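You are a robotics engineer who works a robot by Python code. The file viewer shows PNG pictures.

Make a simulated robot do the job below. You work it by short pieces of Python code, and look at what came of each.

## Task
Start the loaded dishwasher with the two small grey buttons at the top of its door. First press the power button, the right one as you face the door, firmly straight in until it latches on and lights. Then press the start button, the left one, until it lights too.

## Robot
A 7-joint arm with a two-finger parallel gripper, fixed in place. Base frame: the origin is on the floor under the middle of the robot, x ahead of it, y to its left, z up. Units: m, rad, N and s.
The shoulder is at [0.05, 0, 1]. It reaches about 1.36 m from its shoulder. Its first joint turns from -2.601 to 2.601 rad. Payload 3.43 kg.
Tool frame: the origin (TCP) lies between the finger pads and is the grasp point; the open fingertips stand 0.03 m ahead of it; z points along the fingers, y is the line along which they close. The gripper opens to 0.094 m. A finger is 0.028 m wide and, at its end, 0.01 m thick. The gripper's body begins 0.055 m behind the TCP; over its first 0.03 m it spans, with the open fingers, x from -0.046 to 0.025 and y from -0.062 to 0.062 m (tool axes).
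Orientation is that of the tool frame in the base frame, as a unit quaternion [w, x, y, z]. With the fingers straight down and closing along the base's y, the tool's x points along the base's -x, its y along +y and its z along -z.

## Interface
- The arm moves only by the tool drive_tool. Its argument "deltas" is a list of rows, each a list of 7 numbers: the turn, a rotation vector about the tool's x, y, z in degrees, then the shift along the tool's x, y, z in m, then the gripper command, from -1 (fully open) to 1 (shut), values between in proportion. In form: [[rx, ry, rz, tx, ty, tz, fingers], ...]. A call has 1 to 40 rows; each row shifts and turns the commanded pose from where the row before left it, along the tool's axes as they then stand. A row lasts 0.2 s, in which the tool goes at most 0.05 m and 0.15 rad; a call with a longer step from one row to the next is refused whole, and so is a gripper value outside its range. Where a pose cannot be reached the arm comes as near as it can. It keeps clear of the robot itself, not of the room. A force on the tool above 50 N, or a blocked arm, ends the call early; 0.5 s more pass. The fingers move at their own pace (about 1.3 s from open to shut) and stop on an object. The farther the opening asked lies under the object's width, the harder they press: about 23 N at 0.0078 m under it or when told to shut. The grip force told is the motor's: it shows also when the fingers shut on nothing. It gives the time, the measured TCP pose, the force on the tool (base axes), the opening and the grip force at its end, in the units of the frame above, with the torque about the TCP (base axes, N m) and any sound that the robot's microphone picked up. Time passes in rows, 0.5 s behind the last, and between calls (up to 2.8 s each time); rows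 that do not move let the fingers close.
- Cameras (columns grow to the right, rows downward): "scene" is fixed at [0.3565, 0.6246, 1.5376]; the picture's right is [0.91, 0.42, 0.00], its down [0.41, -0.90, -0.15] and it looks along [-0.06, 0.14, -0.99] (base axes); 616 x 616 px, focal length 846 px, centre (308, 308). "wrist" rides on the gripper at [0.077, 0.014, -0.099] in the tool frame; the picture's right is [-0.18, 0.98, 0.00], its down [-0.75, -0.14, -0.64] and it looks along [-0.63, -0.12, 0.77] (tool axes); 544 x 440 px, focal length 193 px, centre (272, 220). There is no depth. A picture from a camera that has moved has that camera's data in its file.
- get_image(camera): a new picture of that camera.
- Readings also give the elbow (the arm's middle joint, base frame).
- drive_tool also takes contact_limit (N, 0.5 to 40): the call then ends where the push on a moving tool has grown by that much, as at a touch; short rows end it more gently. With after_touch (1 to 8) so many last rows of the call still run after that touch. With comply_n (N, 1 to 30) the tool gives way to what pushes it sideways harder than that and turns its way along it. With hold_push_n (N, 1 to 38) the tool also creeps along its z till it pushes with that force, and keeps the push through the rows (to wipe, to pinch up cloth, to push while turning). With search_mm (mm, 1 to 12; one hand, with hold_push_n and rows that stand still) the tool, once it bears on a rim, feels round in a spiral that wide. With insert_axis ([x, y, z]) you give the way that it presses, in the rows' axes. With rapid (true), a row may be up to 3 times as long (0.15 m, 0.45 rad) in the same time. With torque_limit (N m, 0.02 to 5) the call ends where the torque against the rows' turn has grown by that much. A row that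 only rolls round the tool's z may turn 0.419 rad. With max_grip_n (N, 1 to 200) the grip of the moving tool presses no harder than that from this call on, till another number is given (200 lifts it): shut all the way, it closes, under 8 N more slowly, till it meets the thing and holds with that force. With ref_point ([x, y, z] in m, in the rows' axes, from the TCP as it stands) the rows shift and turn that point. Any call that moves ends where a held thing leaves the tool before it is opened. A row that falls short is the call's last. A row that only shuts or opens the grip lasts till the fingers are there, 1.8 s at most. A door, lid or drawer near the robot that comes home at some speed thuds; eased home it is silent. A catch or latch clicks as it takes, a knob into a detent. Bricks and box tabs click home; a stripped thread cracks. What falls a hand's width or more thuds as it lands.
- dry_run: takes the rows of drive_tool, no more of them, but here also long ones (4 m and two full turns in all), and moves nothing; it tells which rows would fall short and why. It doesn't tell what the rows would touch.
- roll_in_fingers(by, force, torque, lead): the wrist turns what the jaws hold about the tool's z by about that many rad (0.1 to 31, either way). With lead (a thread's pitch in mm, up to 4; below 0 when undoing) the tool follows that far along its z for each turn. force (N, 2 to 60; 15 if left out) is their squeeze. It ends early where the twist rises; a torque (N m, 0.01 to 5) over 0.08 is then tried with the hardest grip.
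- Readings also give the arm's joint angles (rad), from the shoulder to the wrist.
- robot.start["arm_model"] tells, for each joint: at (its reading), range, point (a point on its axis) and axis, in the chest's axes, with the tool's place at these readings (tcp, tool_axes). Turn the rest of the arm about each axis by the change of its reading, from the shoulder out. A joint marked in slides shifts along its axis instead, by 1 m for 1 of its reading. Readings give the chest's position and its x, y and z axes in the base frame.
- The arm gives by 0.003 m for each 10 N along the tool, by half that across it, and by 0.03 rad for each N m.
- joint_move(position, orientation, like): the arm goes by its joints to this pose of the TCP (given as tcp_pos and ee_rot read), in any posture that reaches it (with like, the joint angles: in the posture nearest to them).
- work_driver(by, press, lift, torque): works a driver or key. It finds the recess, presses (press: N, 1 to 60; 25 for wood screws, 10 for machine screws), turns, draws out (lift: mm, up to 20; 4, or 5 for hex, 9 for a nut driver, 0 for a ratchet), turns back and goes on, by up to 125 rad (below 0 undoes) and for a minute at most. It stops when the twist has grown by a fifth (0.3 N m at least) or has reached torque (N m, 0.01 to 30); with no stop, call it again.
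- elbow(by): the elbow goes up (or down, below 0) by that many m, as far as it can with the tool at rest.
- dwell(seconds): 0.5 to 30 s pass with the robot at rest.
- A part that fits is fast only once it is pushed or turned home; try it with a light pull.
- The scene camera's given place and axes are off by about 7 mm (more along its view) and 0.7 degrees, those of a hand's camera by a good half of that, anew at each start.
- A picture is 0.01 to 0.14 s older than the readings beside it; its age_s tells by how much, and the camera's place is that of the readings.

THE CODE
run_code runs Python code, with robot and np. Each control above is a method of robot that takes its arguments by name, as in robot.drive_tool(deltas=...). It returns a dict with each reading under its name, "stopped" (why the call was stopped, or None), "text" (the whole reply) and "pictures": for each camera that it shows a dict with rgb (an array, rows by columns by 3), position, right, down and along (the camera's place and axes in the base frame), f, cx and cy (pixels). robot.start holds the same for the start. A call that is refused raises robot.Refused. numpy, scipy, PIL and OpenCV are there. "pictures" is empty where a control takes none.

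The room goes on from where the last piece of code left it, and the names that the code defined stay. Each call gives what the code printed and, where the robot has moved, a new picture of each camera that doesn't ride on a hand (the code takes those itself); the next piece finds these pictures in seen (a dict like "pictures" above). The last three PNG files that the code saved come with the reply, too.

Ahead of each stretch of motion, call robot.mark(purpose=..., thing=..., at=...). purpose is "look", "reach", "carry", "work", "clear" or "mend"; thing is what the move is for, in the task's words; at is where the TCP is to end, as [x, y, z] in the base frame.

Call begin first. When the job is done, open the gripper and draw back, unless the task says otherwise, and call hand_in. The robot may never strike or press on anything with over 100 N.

Request:
begin()

```text
The code runs in /workdir/runs/start0.
time_s: 0.0
tcp_pos: [0.232, 0.5954, 0.9217]
ee_rot: [-0.001, 0.001, 1.0, 0.0]
contact_force: [-0.5, 0.1, -0.1]
wrist_torque: [-0.05, -0.02, 0.0]
width: 0.0942
finger_force: 0.0
joint angles: [-1.274, 1.763, 0.066, 0.066, 0.002, -1.761, 1.276]
elbow: [0.2045, 0.5013, 1.1021]
chest position: [-0.0005, 0.0006, 1.001]
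chest axes: [[1.0, 0.0, 0.0], [0.0, 1.0, 0.0], [0.0, 0.0, 1.0]]
at 0 s; pictures: scene
```

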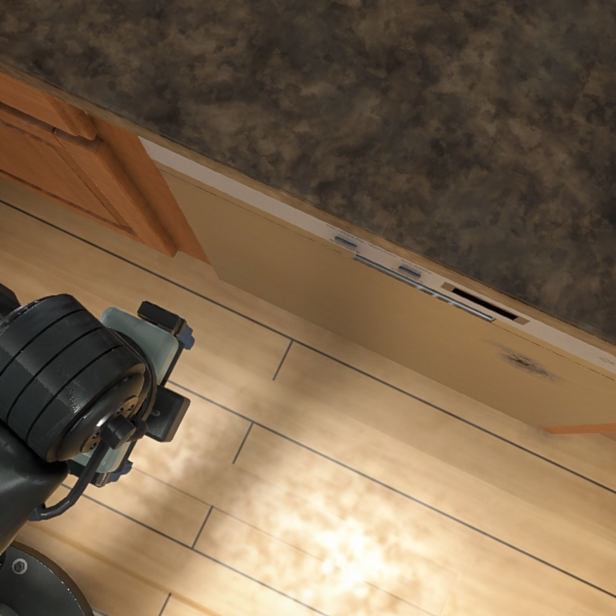

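```python
from PIL import Image
print(robot.start.keys())
print(robot.start['text'])
print(robot.start['arm_model'])
s=robot.get_image(camera='scene'); w=robot.get_image(camera='wrist')
S=s['pictures']['scene']; W=w['pictures']['wrist']
for P in (S,W):
    print({k:v for k,v in P.items() if k!='rgb'})
Image.fromarray(S['rgb']).crop((300,190,560,380)).resize((1300,950),Image.BICUBIC).save('s_crop.png')
Image.fromarray(W['rgb']).resize((1088,880),Image.BICUBIC).save('w.png')
Image.fromarray(S['rgb']).resize((1232,1232),Image.BICUBIC).save('s.png')
```

```text
dict_keys(['stopped', 'text', 'time_s', 'tcp_pos', 'ee_rot', 'contact_force', 'wrist_torque', 'width', 'finger_force', 'joint angles', 'elbow', 'chest position', 'chest axes', 'pictures', 'arm_model'])
time_s: 0.0
tcp_pos: [0.232, 0.5954, 0.9217]
ee_rot: [-0.001, 0.001, 1.0, 0.0]
contact_force: [-0.5, 0.1, -0.1]
wrist_torque: [-0.05, -0.02, 0.0]
width: 0.0942
finger_force: 0.0
joint angles: [-1.274, 1.763, 0.066, 0.066, 0.002, -1.761, 1.276]
elbow: [0.2045, 0.5013, 1.1021]
chest position: [-0.0005, 0.0006, 1.001]
chest axes: [[1.0, 0.0, 0.0], [0.0, 1.0, 0.0], [0.0, 0.0, 1.0]]
{'at': [-1.27339, 1.76313, 0.06702, 0.06702, 0.00105, -1.76121, 1.27496], 'range': [[-2.56563, 2.56563], [0.66323, 2.40855], [0.0, 0.33161], [0.0, 0.33161], [-2.86234, 2.86234], [-2.00713, 2.00713], [-3.00197, 3.00197]], 'point': [[0.05, 0.0, -0.13], [0.05, 0.0, 0.0], [0.1786, 0.4196, 0.0854], [0.2036, 0.5013, 0.1021], [0.2036, 0.5013, 0.1021], [0.2324, 0.5951, 0.1212], [0.2324, 0.5953, 0.0562]], 'axis': [[0.0, 0.0, -1.0], [0.9561, -0.293, 0.0], [0.2876, 0.9385, 0.1911], [0.2876, 0.9385, 0.1911], [0.2876, 0.9385, 0.1911], [0.9562, -0.2928, -0.001], [-0.0004, 0.0021, -1.0]], 'slides': [False, False, True, True, False, False, False], 'tcp': [0.2323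, 0.5956, -0.0788], 'tool_axes': [[-1.0, 0.0014, 0.0004], [0.0014, 1.0, 0.0021], [-0.0004, 0.0021, -1.0]]}
{'position': array([0.3565, 0.6246, 1.5376]), 'right': array([0.9077, 0.4195, 0.    ]), 'down': array([ 0.4147, -0.8974, -0.1506]), 'along': array([-0.0632,  0.1367, -0.9886]), 'f': 846.2, 'cx': 308.0, 'cy': 308.0, 'age_s': 0.033}
{'position': array([0.1545, 0.6088, 1.0208]), 'right': array([0.1853, 0.9826, 0.0027]), 'down': array([ 0.754 , -0.1439,  0.6409]), 'along': array([ 0.6302, -0.1167, -0.7676]), 'f': 193.2, 'cx': 272.0, 'cy': 220.0, 'age_s': 0.038}
at 0 s; pictures: s_crop.png, w.png, s.png
```

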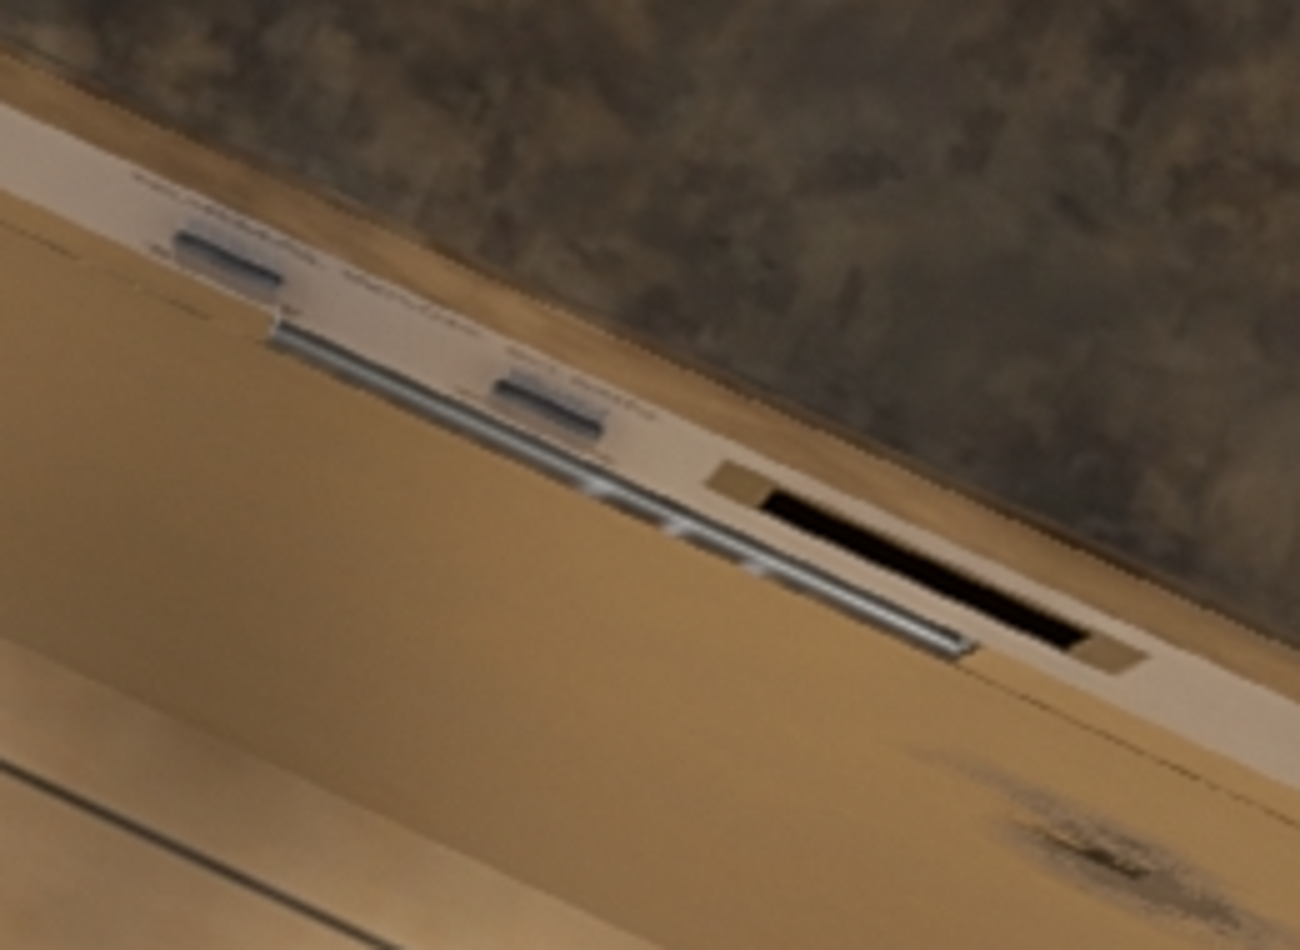

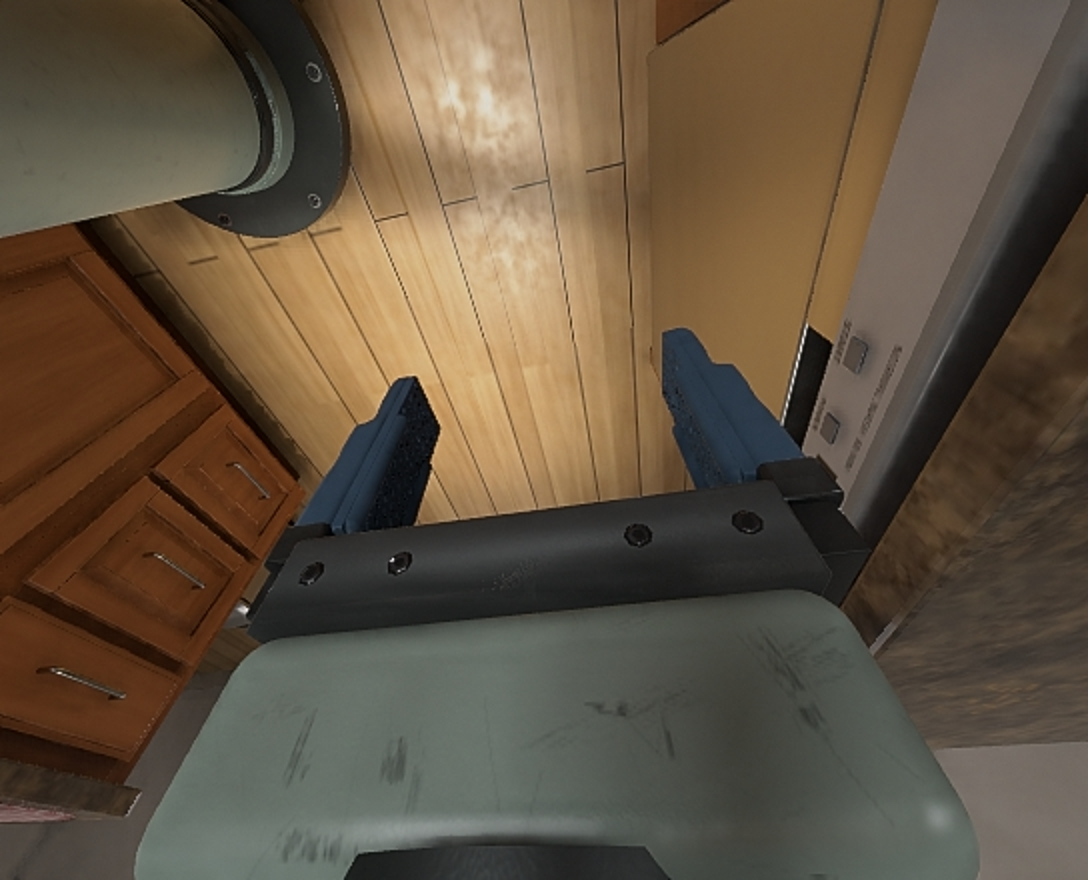

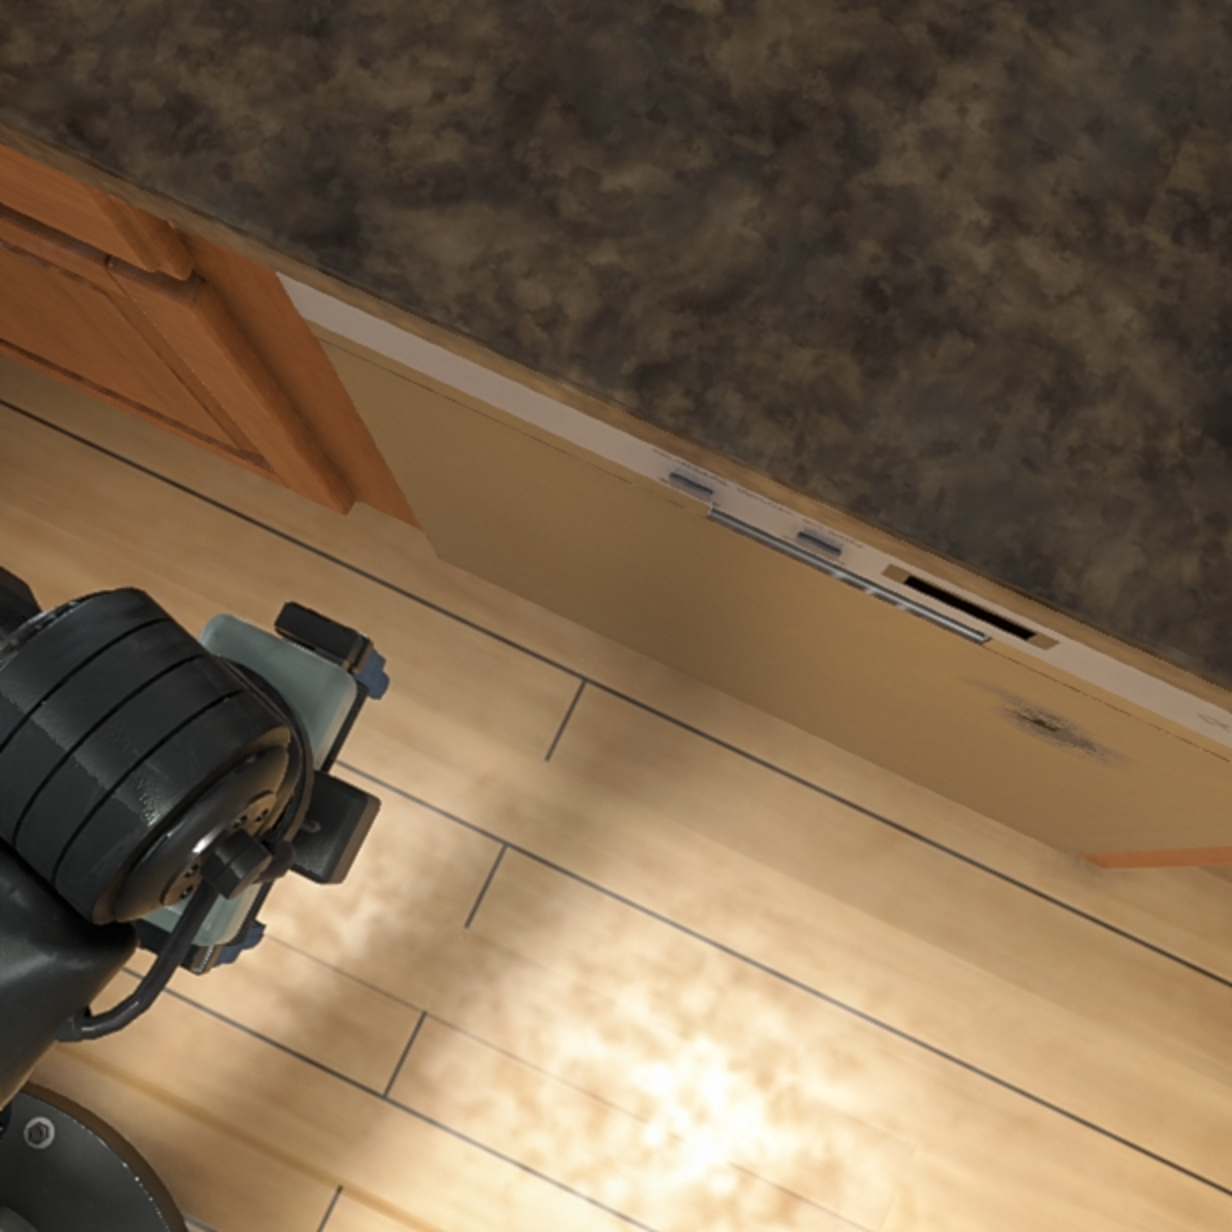

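```python
Image.fromarray(W['rgb']).crop((380,140,480,260)).resize((1000,1200),Image.BICUBIC).save('w_crop.png')
def ray(P,u,v):
    d=P['along']+P['right']*(u-P['cx'])/P['f']+P['down']*(v-P['cy'])/P['f']
    return np.array(P['position']),d/np.linalg.norm(d)
def tri(*rays):
    A=np.zeros((3,3));b=np.zeros(3)
    for o,d in rays:
        M=np.eye(3)-np.outer(d,d);A+=M;b+=M@o
    p=np.linalg.solve(A,b)
    return p,[np.linalg.norm(np.cross(p-o,d)) for o,d in rays]
def proj(P,p):
    q=np.array(p)-P['position'];z=q@P['along']
    return P['cx']+P['f']*(q@P['right'])/z,P['cy']+P['f']*(q@P['down'])/z
def onplane(P,u,v,ax,val):
    o,d=ray(P,u,v);return o+d*(val-o[ax])/d[ax]
print('start',tri(ray(S,300+228/5,190+263/5),ray(W,855/2,355/2)))
print('power',tri(ray(S,300+547/5,190+413/5),ray(W,829/2,428/2)))
for uv in [(137.5,136),(616,355)]:
    print(onplane(S,*uv,2,0.88))
for uv in [(0,201),(616,492)]:
    print(onplane(S,*uv,2,0.0))
```

```text
start (array([0.31524032, 0.79669802, 0.78197864]), [np.float64(0.002035601727064552), np.float64(0.0020356017270645468)])
power (array([0.37895392, 0.79567572, 0.78309586]), [np.float64(0.0015501320702439128), np.float64(0.001550132070244015)])
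[0.12971172 0.78562626 0.88      ]
[0.54792855 0.78260498 0.88      ]
[-0.35083788  0.77919853  0.        ]
[0.89448967 0.76649984 0.        ]
at 0 s; pictures: w_crop.png
```

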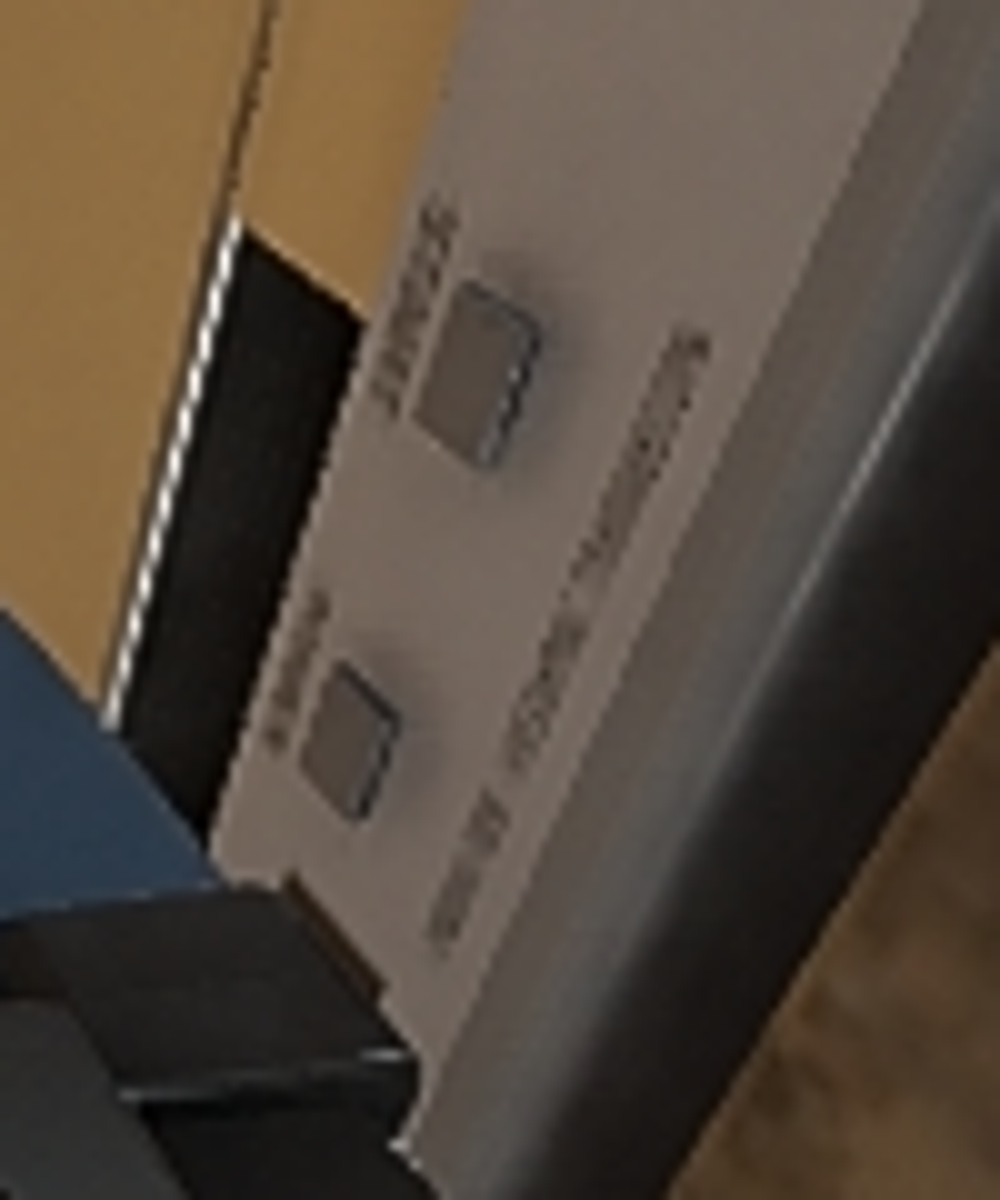

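```python
from scipy.spatial.transform import Rotation as R, Slerp
from scipy.optimize import least_squares
AM=robot.start['arm_model']; chest=np.array(robot.start['chest position'])
def fk(q):
    T=np.eye(4)
    for i in range(7):
        d=q[i]-AM['at'][i];a=np.array(AM['axis'][i]);a/=np.linalg.norm(a);p=np.array(AM['point'][i]);M=np.eye(4)
        if AM['slides'][i]: M[:3,3]=a*d
        else:
            r=R.from_rotvec(a*d).as_matrix();M[:3,:3]=r;M[:3,3]=p-r@p
        T=T@M
    return T[:3,:3]@np.array(AM['tcp'])+T[:3,3]+chest, T[:3,:3]@np.array(AM['tool_axes']).T
def ik(p,Rm,q0):
    def f(q):
        a,b=fk(q);return np.r_[a-p,0.3*R.from_matrix(b.T@Rm).as_rotvec(),q[2]-q[3]]
    return least_squares(f,q0).x
def q2R(q): return R.from_quat([q[1],q[2],q[3],q[0]])
def rows_from(poses,p0,R0,grips):
    rows=[];p=p0;r=R0
    for (pp,rr),g in zip(poses,grips):
        rows.append(list(np.degrees((r.inv()*rr).as_rotvec()))+list(r.inv().apply(pp-p))+[g]);p=pp;r=rr
    return [[float(x) for x in row] for row in rows]
def path(p0,R0,p1,R1,n):
    sl=Slerp([0,1],R.concatenate([R0,R1]));out=[]
    for i in range(1,n+1):
        t=i/n;s=0.5*t+0.5*(3*t*t-2*t**3);out.append((p0+(p1-p0)*s,sl(s)))
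    return out
p0=np.array(robot.start['tcp_pos']);R0=q2R(robot.start['ee_rot'])
p1=np.array([0.379,0.706,0.783])
for name,x in (('side',[-1,0,0]),('top',[0,0,1])):
    z=np.array([0,1,0]);R1=R.from_matrix(np.c_[x,np.cross(z,x),z])
    ps=path(p0,R0,p1,R1,20);q=np.array(robot.start['joint angles'])
    print(name)
    for i,(pp,rr) in enumerate(ps):
        q=ik(pp,rr.as_matrix(),q)
        if i%2: print(q.round(2))
    print(robot.dry_run(deltas=rows_from(ps,p0,R0,[1]*20))['text'])
for uv in [(465,283),(525,335),(478,463),(413,425),(345,665),(388,722),(353,818),(300,765)]:
    print(onplane(W,380+uv[0]/10,140+uv[1]/10,1,0.796).round(4))
```

```text
side
[-1.25  1.75  0.06  0.06  0.03 -1.65  1.26]
[-1.22  1.73  0.05  0.05  0.08 -1.5   1.23]
[-1.19  1.69  0.05  0.05  0.15 -1.31  1.18]
[-1.15  1.63  0.04  0.04  0.26 -1.1   1.09]
[-1.1   1.56  0.03  0.03  0.43 -0.88  0.95]
[-1.07  1.48  0.04  0.04  0.69 -0.68  0.7 ]
[-1.04  1.39  0.04  0.04  1.08 -0.56  0.33]
[-1.01  1.32  0.05  0.05  1.52 -0.54 -0.09]
[-1.    1.26  0.06  0.06  1.86 -0.59 -0.41]
[-0.99  1.22  0.07  0.07  2.05 -0.66 -0.58]
every row is in reach
top
[-1.23  1.75  0.07  0.07  0.1  -1.7   1.33]
[-1.18  1.72  0.06  0.06  0.23 -1.6   1.38]
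[-1.12  1.68  0.06  0.06  0.39 -1.47  1.44]
[-1.06  1.62  0.06  0.06  0.57 -1.32  1.47]
[-1.01  1.55  0.05  0.05  0.77 -1.15  1.48]
[-0.98  1.46  0.05  0.05  1.   -0.99  1.44]
[-0.97  1.38  0.06  0.06  1.27 -0.85  1.36]
[-0.97  1.31  0.06  0.06  1.55 -0.75  1.24]
[-0.98  1.26  0.07  0.07  1.83 -0.69  1.1 ]
[-0.99  1.22  0.07  0.07  2.05 -0.66  0.99]
every row is in reach
[0.3071 0.796  0.7729]
[0.3082 0.796  0.7863]
[0.3276 0.796  0.7865]
[0.3296 0.796  0.7724]
[0.3708 0.796  0.7754]
[0.3726 0.796  0.7878]
[0.3919 0.796  0.788 ]
[0.393  0.796  0.7732]
at 0 s; pictures: scene
```

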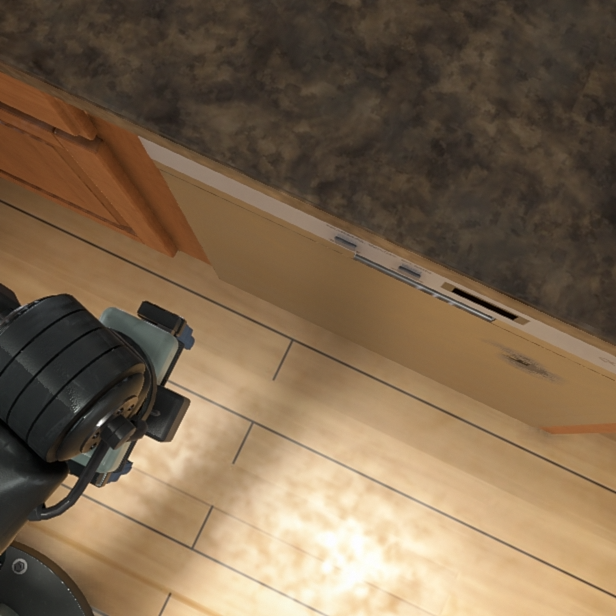

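```python
z=np.array([0,1,0]);x=np.array([-1,0,0]);R1=R.from_matrix(np.c_[x,np.cross(z,x),z])
p1=np.array([0.380,0.716,0.781])
ps=path(p0,R0,p1,R1,16)
rows=rows_from(ps,p0,R0,[1]*16)
robot.mark(purpose='reach',thing='power button',at=p1.tolist())
r=robot.drive_tool(deltas=rows);print(r['text'])
W1=robot.get_image(camera='wrist')['pictures']['wrist'];S1=robot.get_image(camera='scene')['pictures']['scene']
Image.fromarray(W1['rgb']).resize((1088,880),Image.BICUBIC).save('w.png')
Image.fromarray(S1['rgb']).crop((300,190,560,380)).resize((1300,950),Image.BICUBIC).save('s_crop.png')
print({k:v for k,v in W1.items() if k!='rgb'})
```

```text
time_s: 3.7
tcp_pos: [0.3817, 0.7194, 0.7821]
ee_rot: [0.001, -0.003, 0.706, 0.708]
contact_force: [0.2, 0.8, 0.7]
wrist_torque: [-0.03, -0.03, 0.0]
width: 0.0
finger_force: 18.0
joint angles: [-1.002, 1.229, 0.077, 0.077, 2.056, -0.658, -0.59]
elbow: [0.3298, 0.4385, 0.8128]
joints allow a turn about the tool's z of: [3.491, -2.443]
chest position: [-0.0005, 0.0006, 1.001]
chest axes: [[1.0, 0.0, 0.0], [0.0, 1.0, 0.0], [0.0, 0.0, 1.0]]
{'position': array([0.3036, 0.6178, 0.7957]), 'right': array([ 0.1827, -0.0031,  0.9832]), 'down': array([ 0.7556, -0.6394, -0.1423]), 'along': array([ 0.629 ,  0.769 , -0.1145]), 'f': 193.2, 'cx': 272.0, 'cy': 220.0, 'age_s': 0.033}
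at 4 s; pictures: scene, w.png, s_crop.png
```

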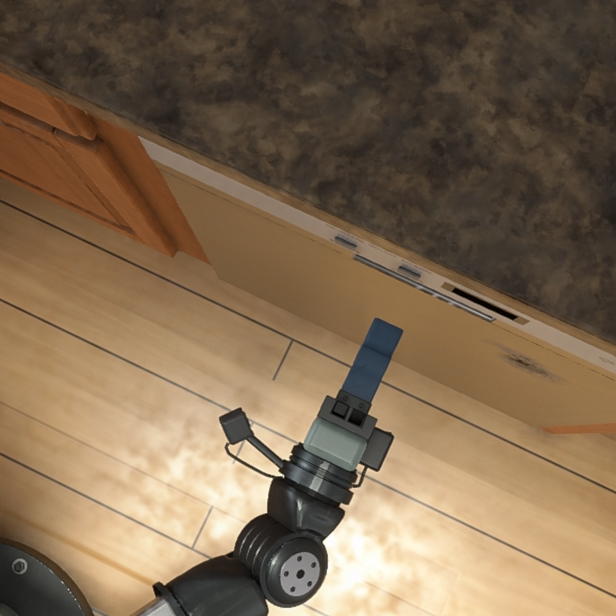

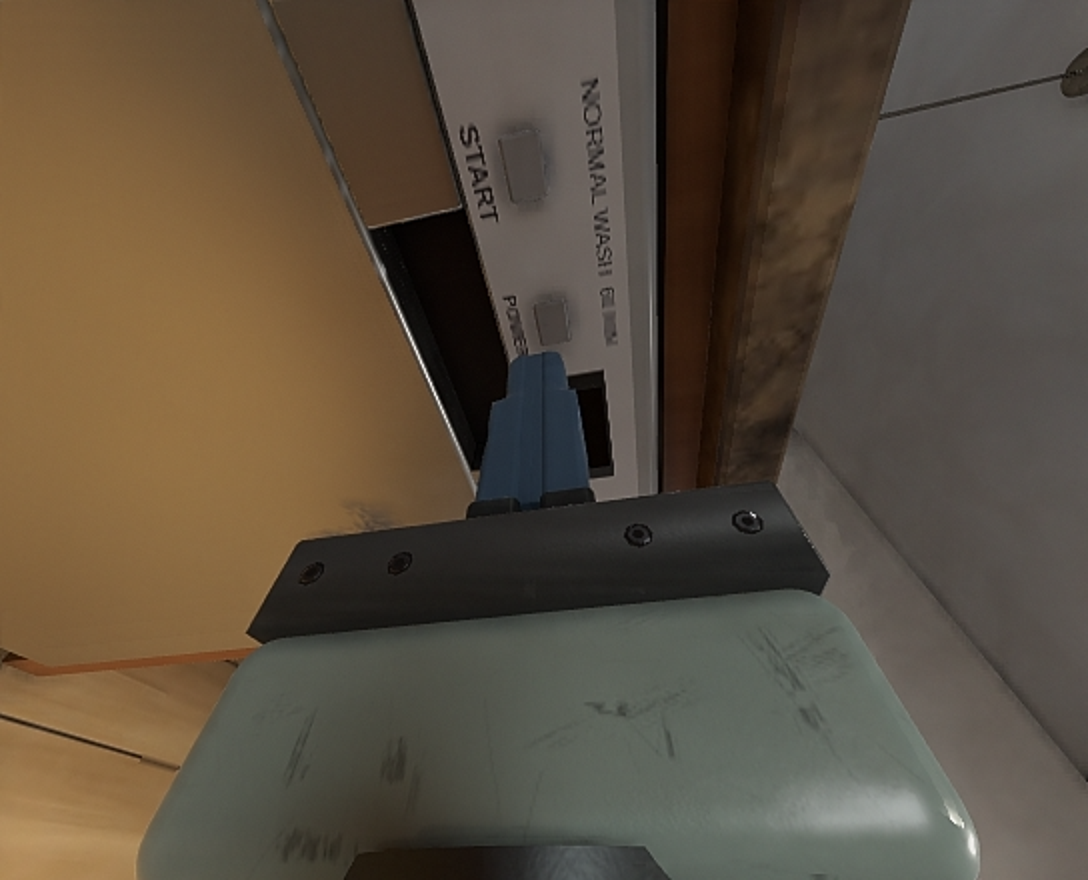

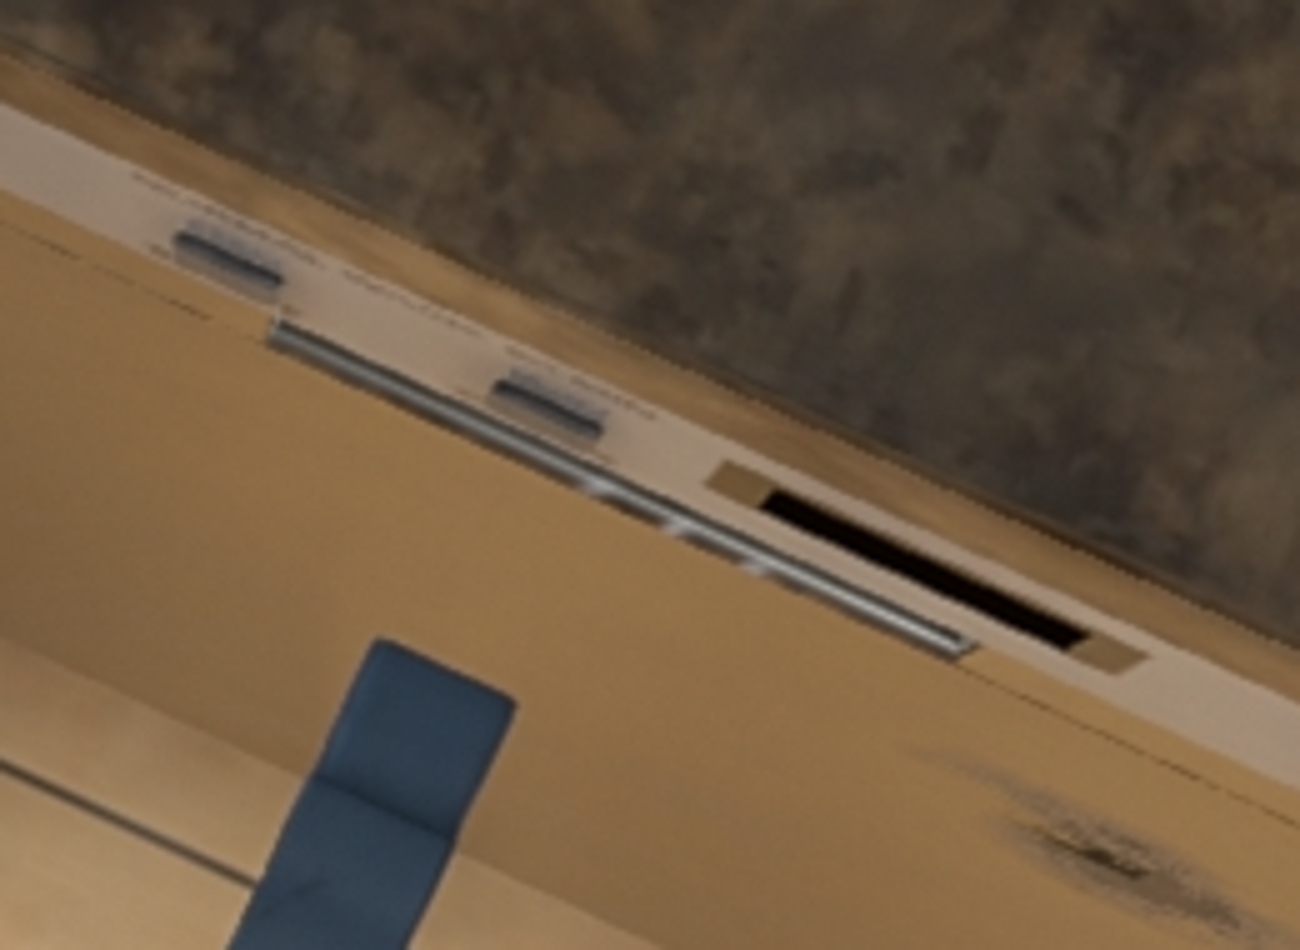

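```python
g=robot.get_image(camera='wrist');print(g['text']);W1=g['pictures']['wrist']
print('start',tri(ray(W,380+47.0,140+37.6),ray(W1,522/2,167/2)),tri(ray(S1,300+226/5,190+267/5),ray(W1,522/2,167/2)))
print('power',tri(ray(W,380+34.6,140+74.2),ray(W1,552/2,323/2)),tri(ray(S1,300+545/5,190+417/5),ray(W1,552/2,323/2)))
tcp=np.array(r['tcp_pos']);Rr=q2R(r['ee_rot'])
for o in ([0.014,0,0.03],[0.014,0.01,0.03],[0.014,-0.01,0.03],[-0.014,0.01,0.03]):
    p=tcp+Rr.apply(o);print(o,p.round(4),np.round(proj(W1,p),1)*2,(np.round(proj(S1,p),1)-[300,190])*5)
print(onplane(S1,300+378/5,190+636/5,2,0.792),onplane(S1,300+519/5,190+701/5,2,0.792))
print(onplane(S1,300+548/5,190+410/5,2,0.789),onplane(S1,300+229/5,190+260/5,2,0.789))
Image.fromarray(W1['rgb']).crop((210,40,330,220)).resize((840,1260),Image.BICUBIC).save('w_crop.png')
```

```text
taken
start (array([0.31497497, 0.79193355, 0.78526247]), [np.float64(0.0008489177196875475), np.float64(0.000848917719687699)]) (array([0.31510788, 0.79666219, 0.78552363]), [np.float64(0.0009079787986476204), np.float64(0.0009079787986475496)])
power (array([0.37665396, 0.79176041, 0.78649459]), [np.float64(4.3877645034318466e-05), np.float64(4.3877645034219567e-05)]) (array([0.37810701, 0.7954697 , 0.78628069]), [np.float64(5.826512847061991e-05), np.float64(5.82651284706145e-05)])
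[0.014, 0, 0.03] [0.3676 0.7494 0.7821] [538.4 348.6] [386.  625.5]
[0.014, 0.01, 0.03] [0.3676 0.7493 0.7921] [565.2 344. ] [390.  617.5]
[0.014, -0.01, 0.03] [0.3677 0.7494 0.7721] [512.2 353.2] [382.  633.5]
[-0.014, 0.01, 0.03] [0.3956 0.7494 0.7923] [575.6 405.6] [534.5 682.5]
[0.36690706 0.74541529 0.792     ] [0.39439194 0.74527899 0.792     ]
[0.37794861 0.79627617 0.789     ] [0.31435325 0.79735749 0.789     ]
at 4 s; pictures: w_crop.png
```

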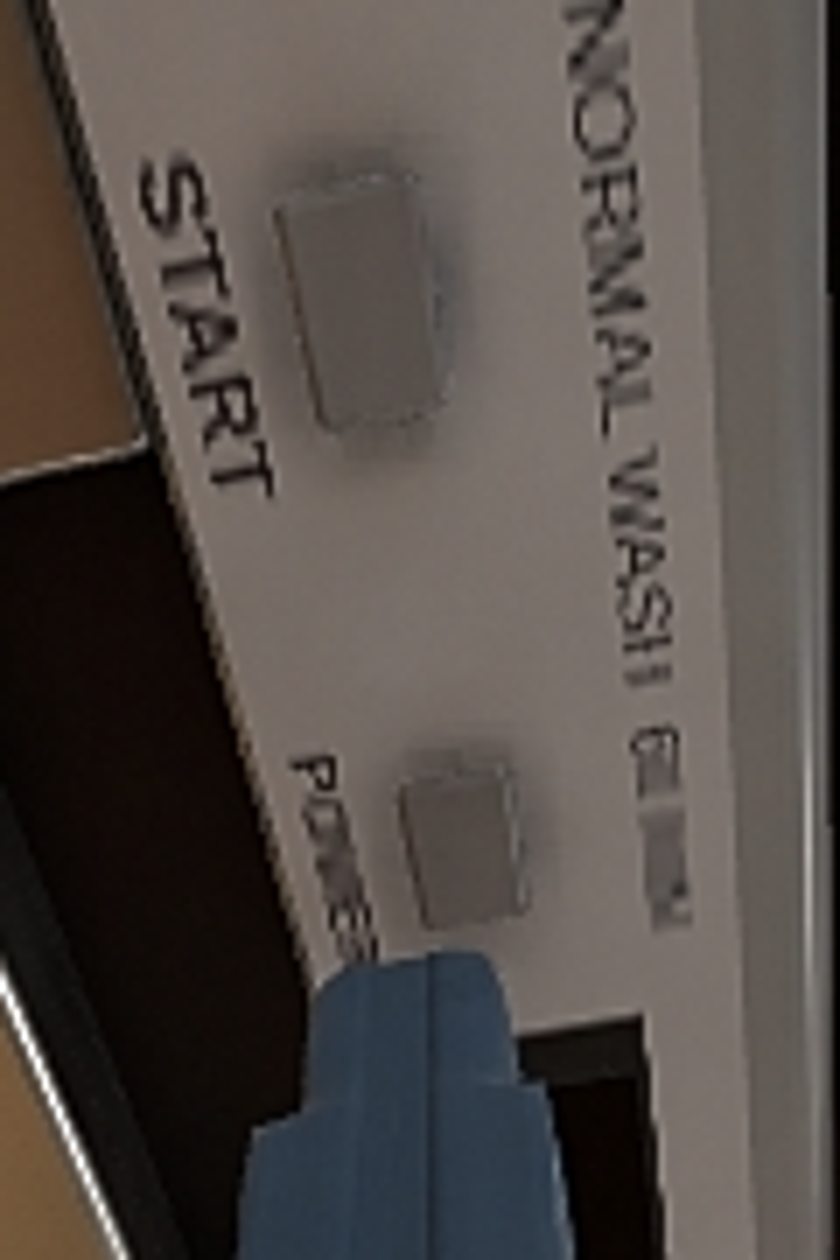

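```python
def rowb(d,g=1): return [0,0,0]+[float(v) for v in R1.inv().apply(d)]+[g]
tgt=np.array([0.378,0.756,0.7865]);d=tgt-np.array(r['tcp_pos'])
robot.mark(purpose='reach',thing='power button',at=tgt.tolist())
r=robot.drive_tool(deltas=[rowb(d*f) for f in (0.3,0.35,0.25,0.1)]);print(r['text'])
robot.mark(purpose='work',thing='power button',at=[0.378,0.771,0.7865])
r=robot.drive_tool(deltas=[rowb([0,0.0015,0])]*18,contact_limit=12);print(r['text'])
def look():
    W=robot.get_image(camera='wrist')['pictures']['wrist'];S=robot.get_image(camera='scene')['pictures']['scene']
    Image.fromarray(W['rgb']).crop((180,0,380,260)).resize((800,1040),Image.BICUBIC).save('w.png')
    Image.fromarray(S['rgb']).crop((300,190,560,380)).resize((1040,760),Image.BICUBIC).save('s_crop.png')
    return W,S
W2,S2=look()
```

```text
time_s: 5.0
tcp_pos: [0.3772, 0.7536, 0.7875]
ee_rot: [0.0, -0.002, 0.706, 0.708]
contact_force: [-0.4, -0.1, -0.2]
wrist_torque: [-0.01, 0.01, 0.03]
width: 0.0
finger_force: 18.2
joint angles: [-1.035, 1.25, 0.089, 0.089, 2.063, -0.62, -0.583]
elbow: [0.331, 0.4692, 0.8144]
joints allow a turn about the tool's z of: [3.491, -2.443]
chest position: [-0.0005, 0.0006, 1.001]
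chest axes: [[1.0, 0.0, 0.0], [0.0, 1.0, 0.0], [0.0, 0.0, 1.0]]
time_s: 8.3
tcp_pos: [0.3772, 0.7662, 0.7865]
ee_rot: [0.0, -0.002, 0.706, 0.708]
contact_force: [-0.1, -2.5, -0.9]
wrist_torque: [-0.03, 0.01, -0.02]
width: 0.0
finger_force: 18.3
joint angles: [-1.047, 1.253, 0.094, 0.094, 2.07, -0.607, -0.585]
elbow: [0.3286, 0.4839, 0.8152]
joints allow a turn about the tool's z of: [3.491, -2.443]
chest position: [-0.0005, 0.0006, 1.001]
chest axes: [[1.0, 0.0, 0.0], [0.0, 1.0, 0.0001], [0.0, -0.0001, 1.0]]
heard: click
stopped in row 14: the force on the tool changed by as much as was asked; the commanded pose now lies on the row's line, as far along as the tool got
at 8 s; pictures: scene, w.png, s_crop.png
```

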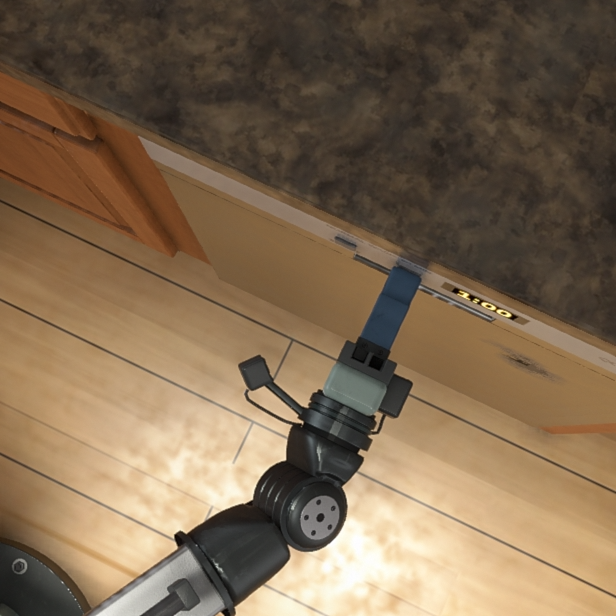

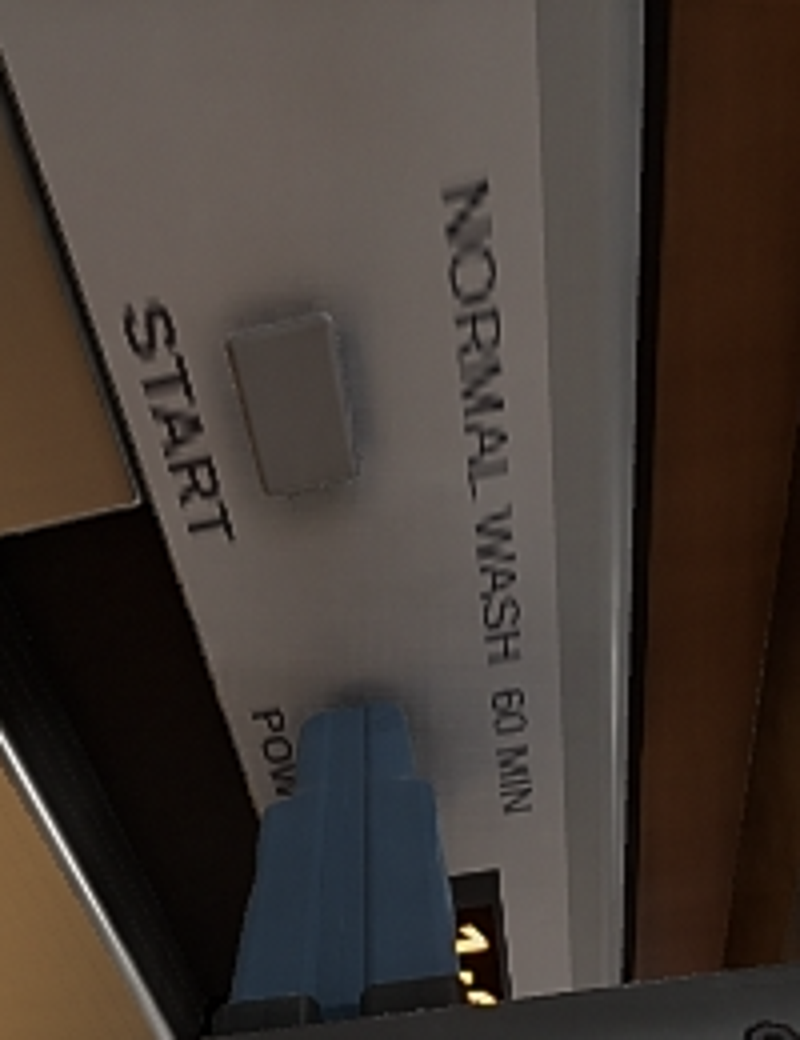

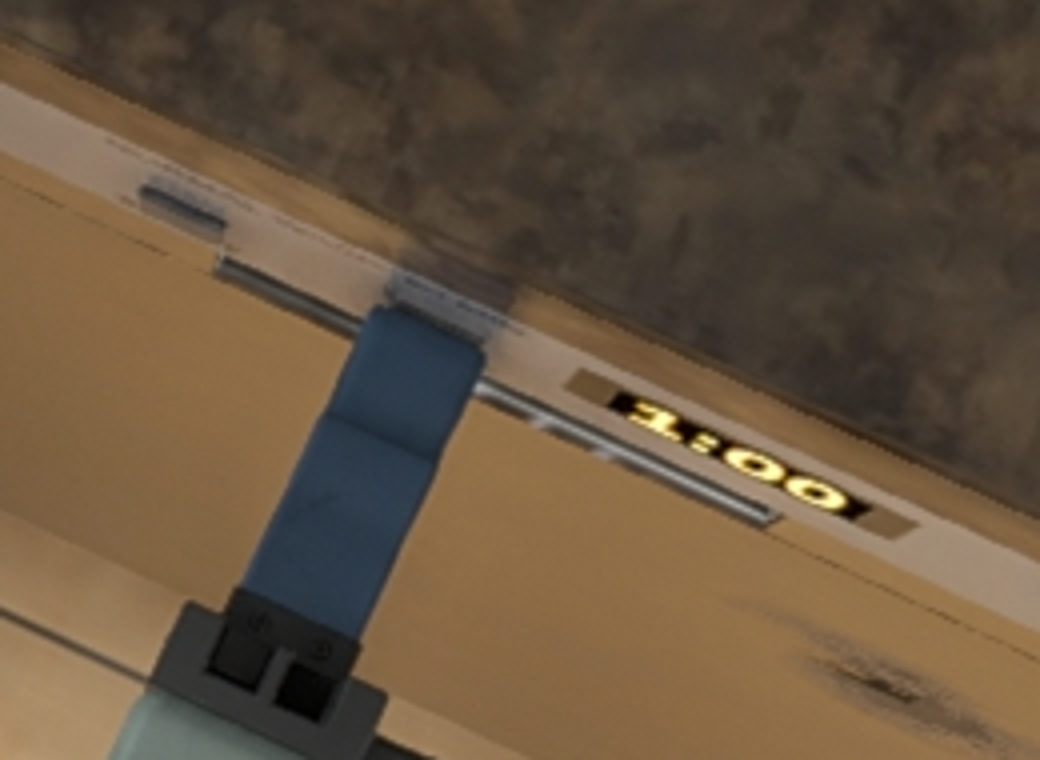

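```python
print(tri(ray(W,380+47.0,140+37.6),ray(W1,522/2,167/2),ray(W2,180+295/4,410/4)))
dx=0.3145-r['tcp_pos'][0]
robot.mark(purpose='reach',thing='start button',at=[0.3145,0.753,0.7865])
rows=[rowb([dx*f,dy,0]) for f,dy in ((0,-0.008),(0.04,-0.009),(0.2,-0.004),(0.3,0),(0.28,0.002),(0.14,0.003),(0.04,0.003))]
r=robot.drive_tool(deltas=rows);print(r['text'])
W3,S3=look()
```

```text
(array([0.3146909 , 0.79126373, 0.78646204]), [np.float64(0.0012861221489174517), np.float64(0.0011747009158066554), np.float64(0.0014388073959035559)])
time_s: 9.9
tcp_pos: [0.3141, 0.7552, 0.786]
ee_rot: [0.0, 0.0, 0.706, 0.709]
contact_force: [0.3, 0.0, 0.1]
wrist_torque: [0.05, 0.03, 0.01]
width: 0.0
finger_force: 18.0
joint angles: [-1.127, 1.234, 0.075, 0.075, 2.183, -0.553, -0.689]
elbow: [0.2746, 0.4675, 0.8204]
joints allow a turn about the tool's z of: [3.665, -2.269]
chest position: [-0.0005, 0.0006, 1.001]
chest axes: [[1.0, 0.0, 0.0], [0.0, 1.0, 0.0], [0.0, 0.0, 1.0]]
at 10 s; pictures: scene, w.png, s_crop.png
```

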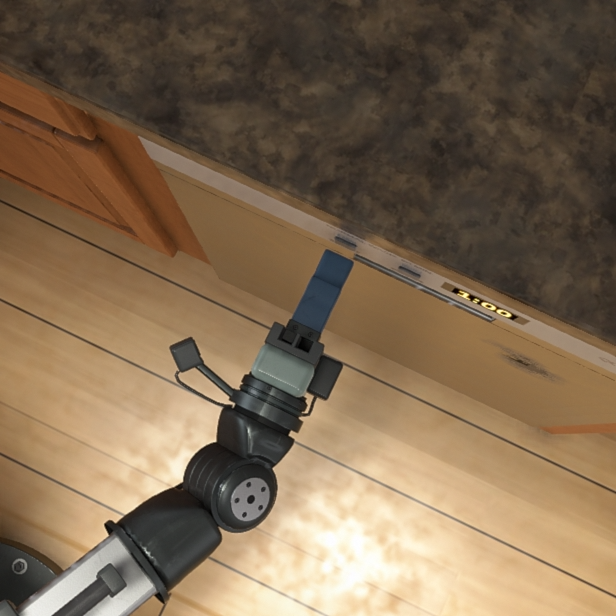

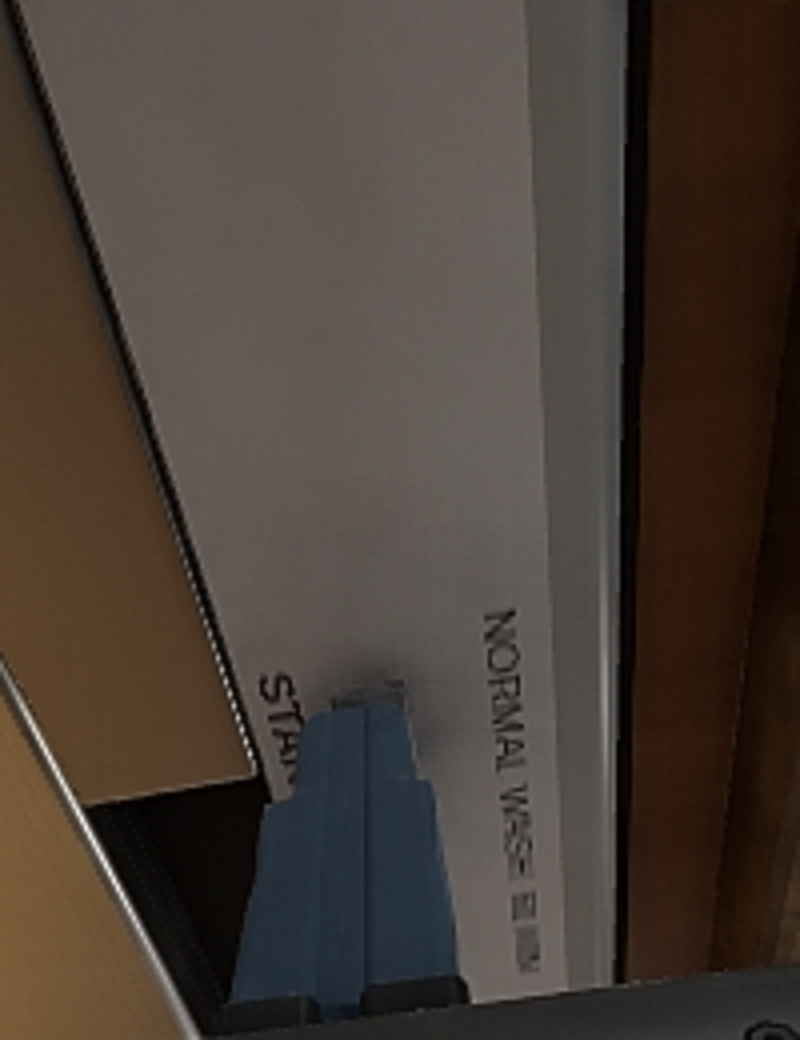

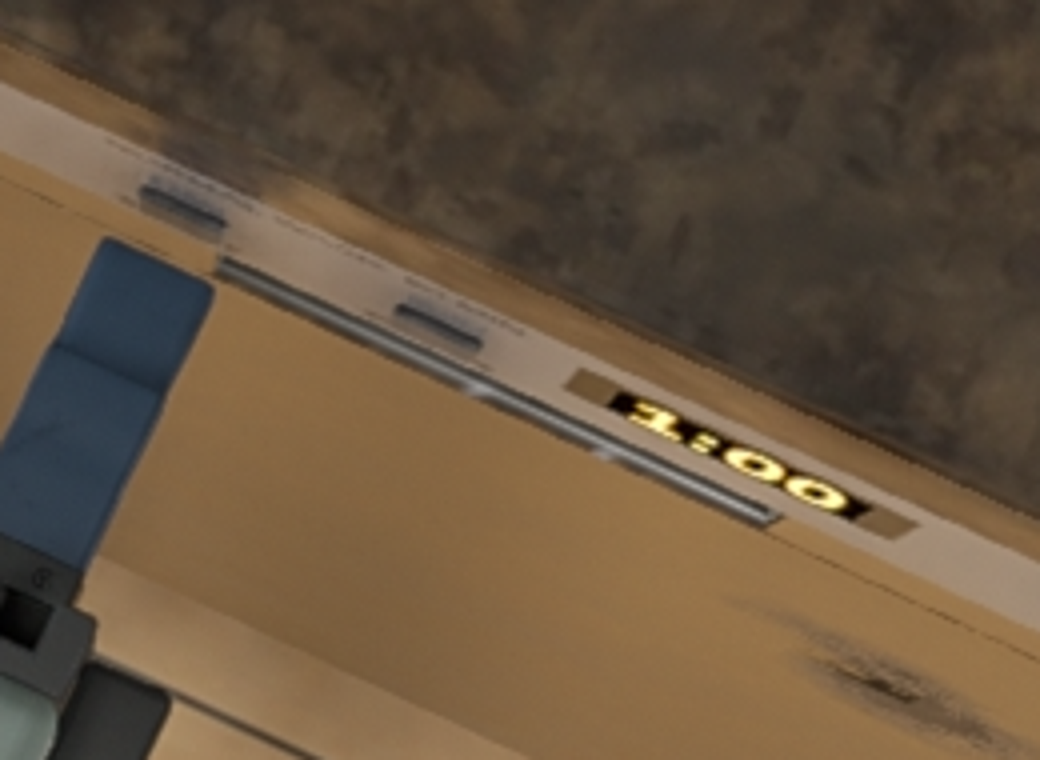

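```python
box=(385,250,445,295)
a=Image.fromarray(S['rgb']).crop(box).resize((720,540),Image.BICUBIC);b=Image.fromarray(S3['rgb']).crop(box).resize((720,540),Image.BICUBIC)
Image.fromarray(np.hstack([np.array(a),np.array(b)])).save('cmp.png')
Image.fromarray(W3['rgb']).resize((1088,880),Image.BICUBIC).save('w.png')
```

```text
at 10 s; pictures: cmp.png, w.png
```

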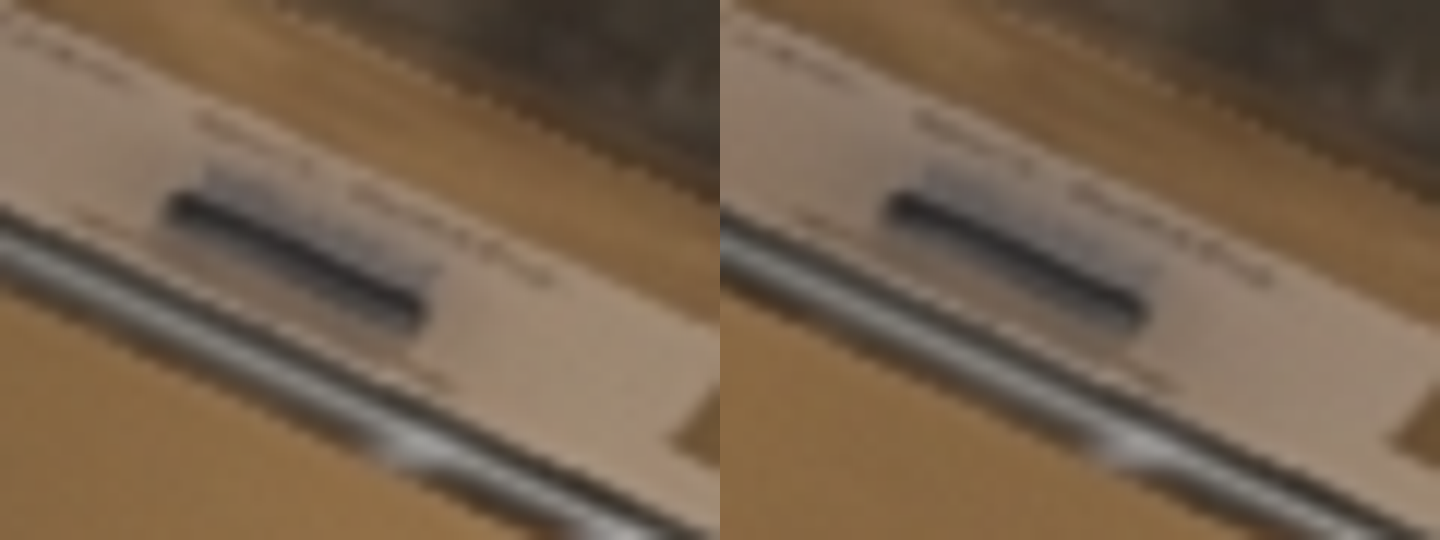

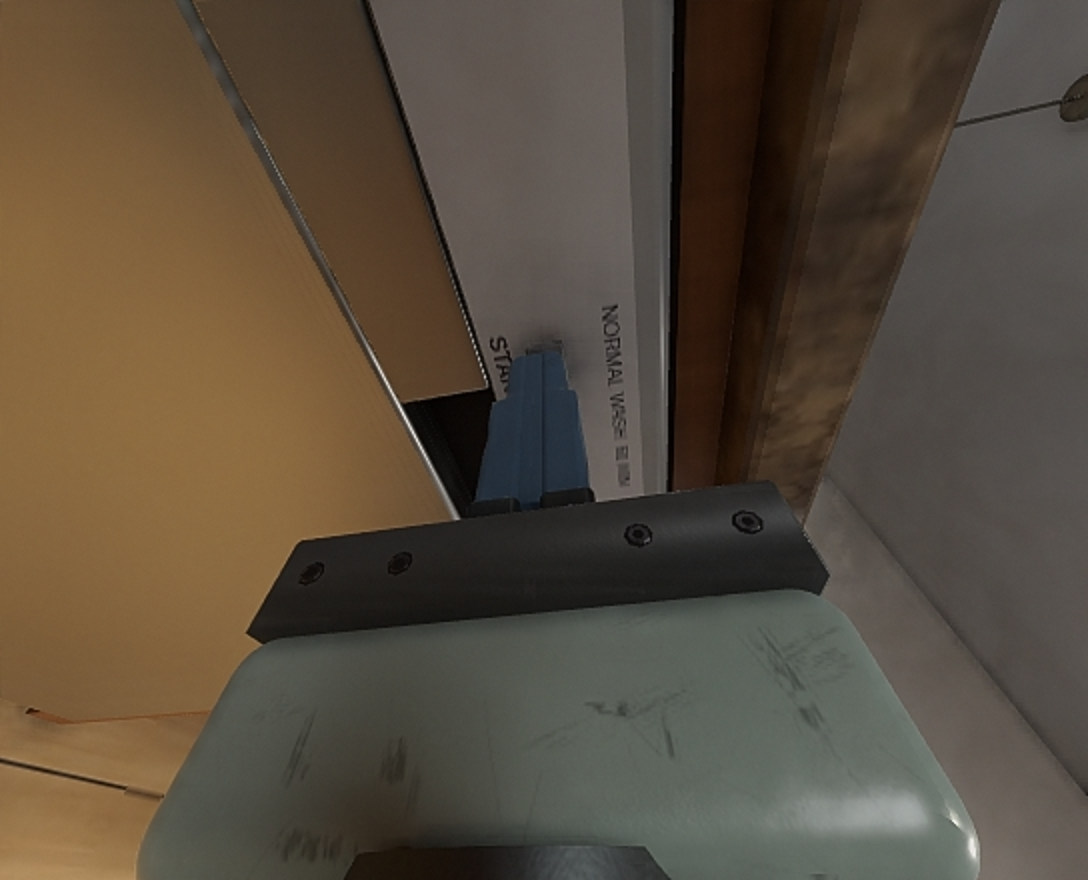

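```python
robot.mark(purpose='work',thing='start button',at=[0.3145,0.767,0.7865])
r=robot.drive_tool(deltas=[rowb([0,0.0015,0])]*18,contact_limit=12);print(r['text'])
W4,S4=look()
```

```text
time_s: 12.9
tcp_pos: [0.3138, 0.7673, 0.785]
ee_rot: [0.0, -0.002, 0.706, 0.709]
contact_force: [0.4, -2.1, -0.7]
wrist_torque: [-0.05, 0.02, -0.01]
width: 0.0
finger_force: 17.6
joint angles: [-1.134, 1.237, 0.08, 0.08, 2.185, -0.545, -0.689]
elbow: [0.2752, 0.4831, 0.8173]
joints allow a turn about the tool's z of: [3.665, -2.269]
chest position: [-0.0005, 0.0006, 1.001]
chest axes: [[1.0, 0.0, 0.0], [0.0, 1.0, 0.0], [0.0, 0.0, 1.0]]
heard: click
stopped in row 12: the force on the tool changed by as much as was asked; the commanded pose now lies on the row's line, as far along as the tool got
at 13 s; pictures: scene, w.png, s_crop.png
```

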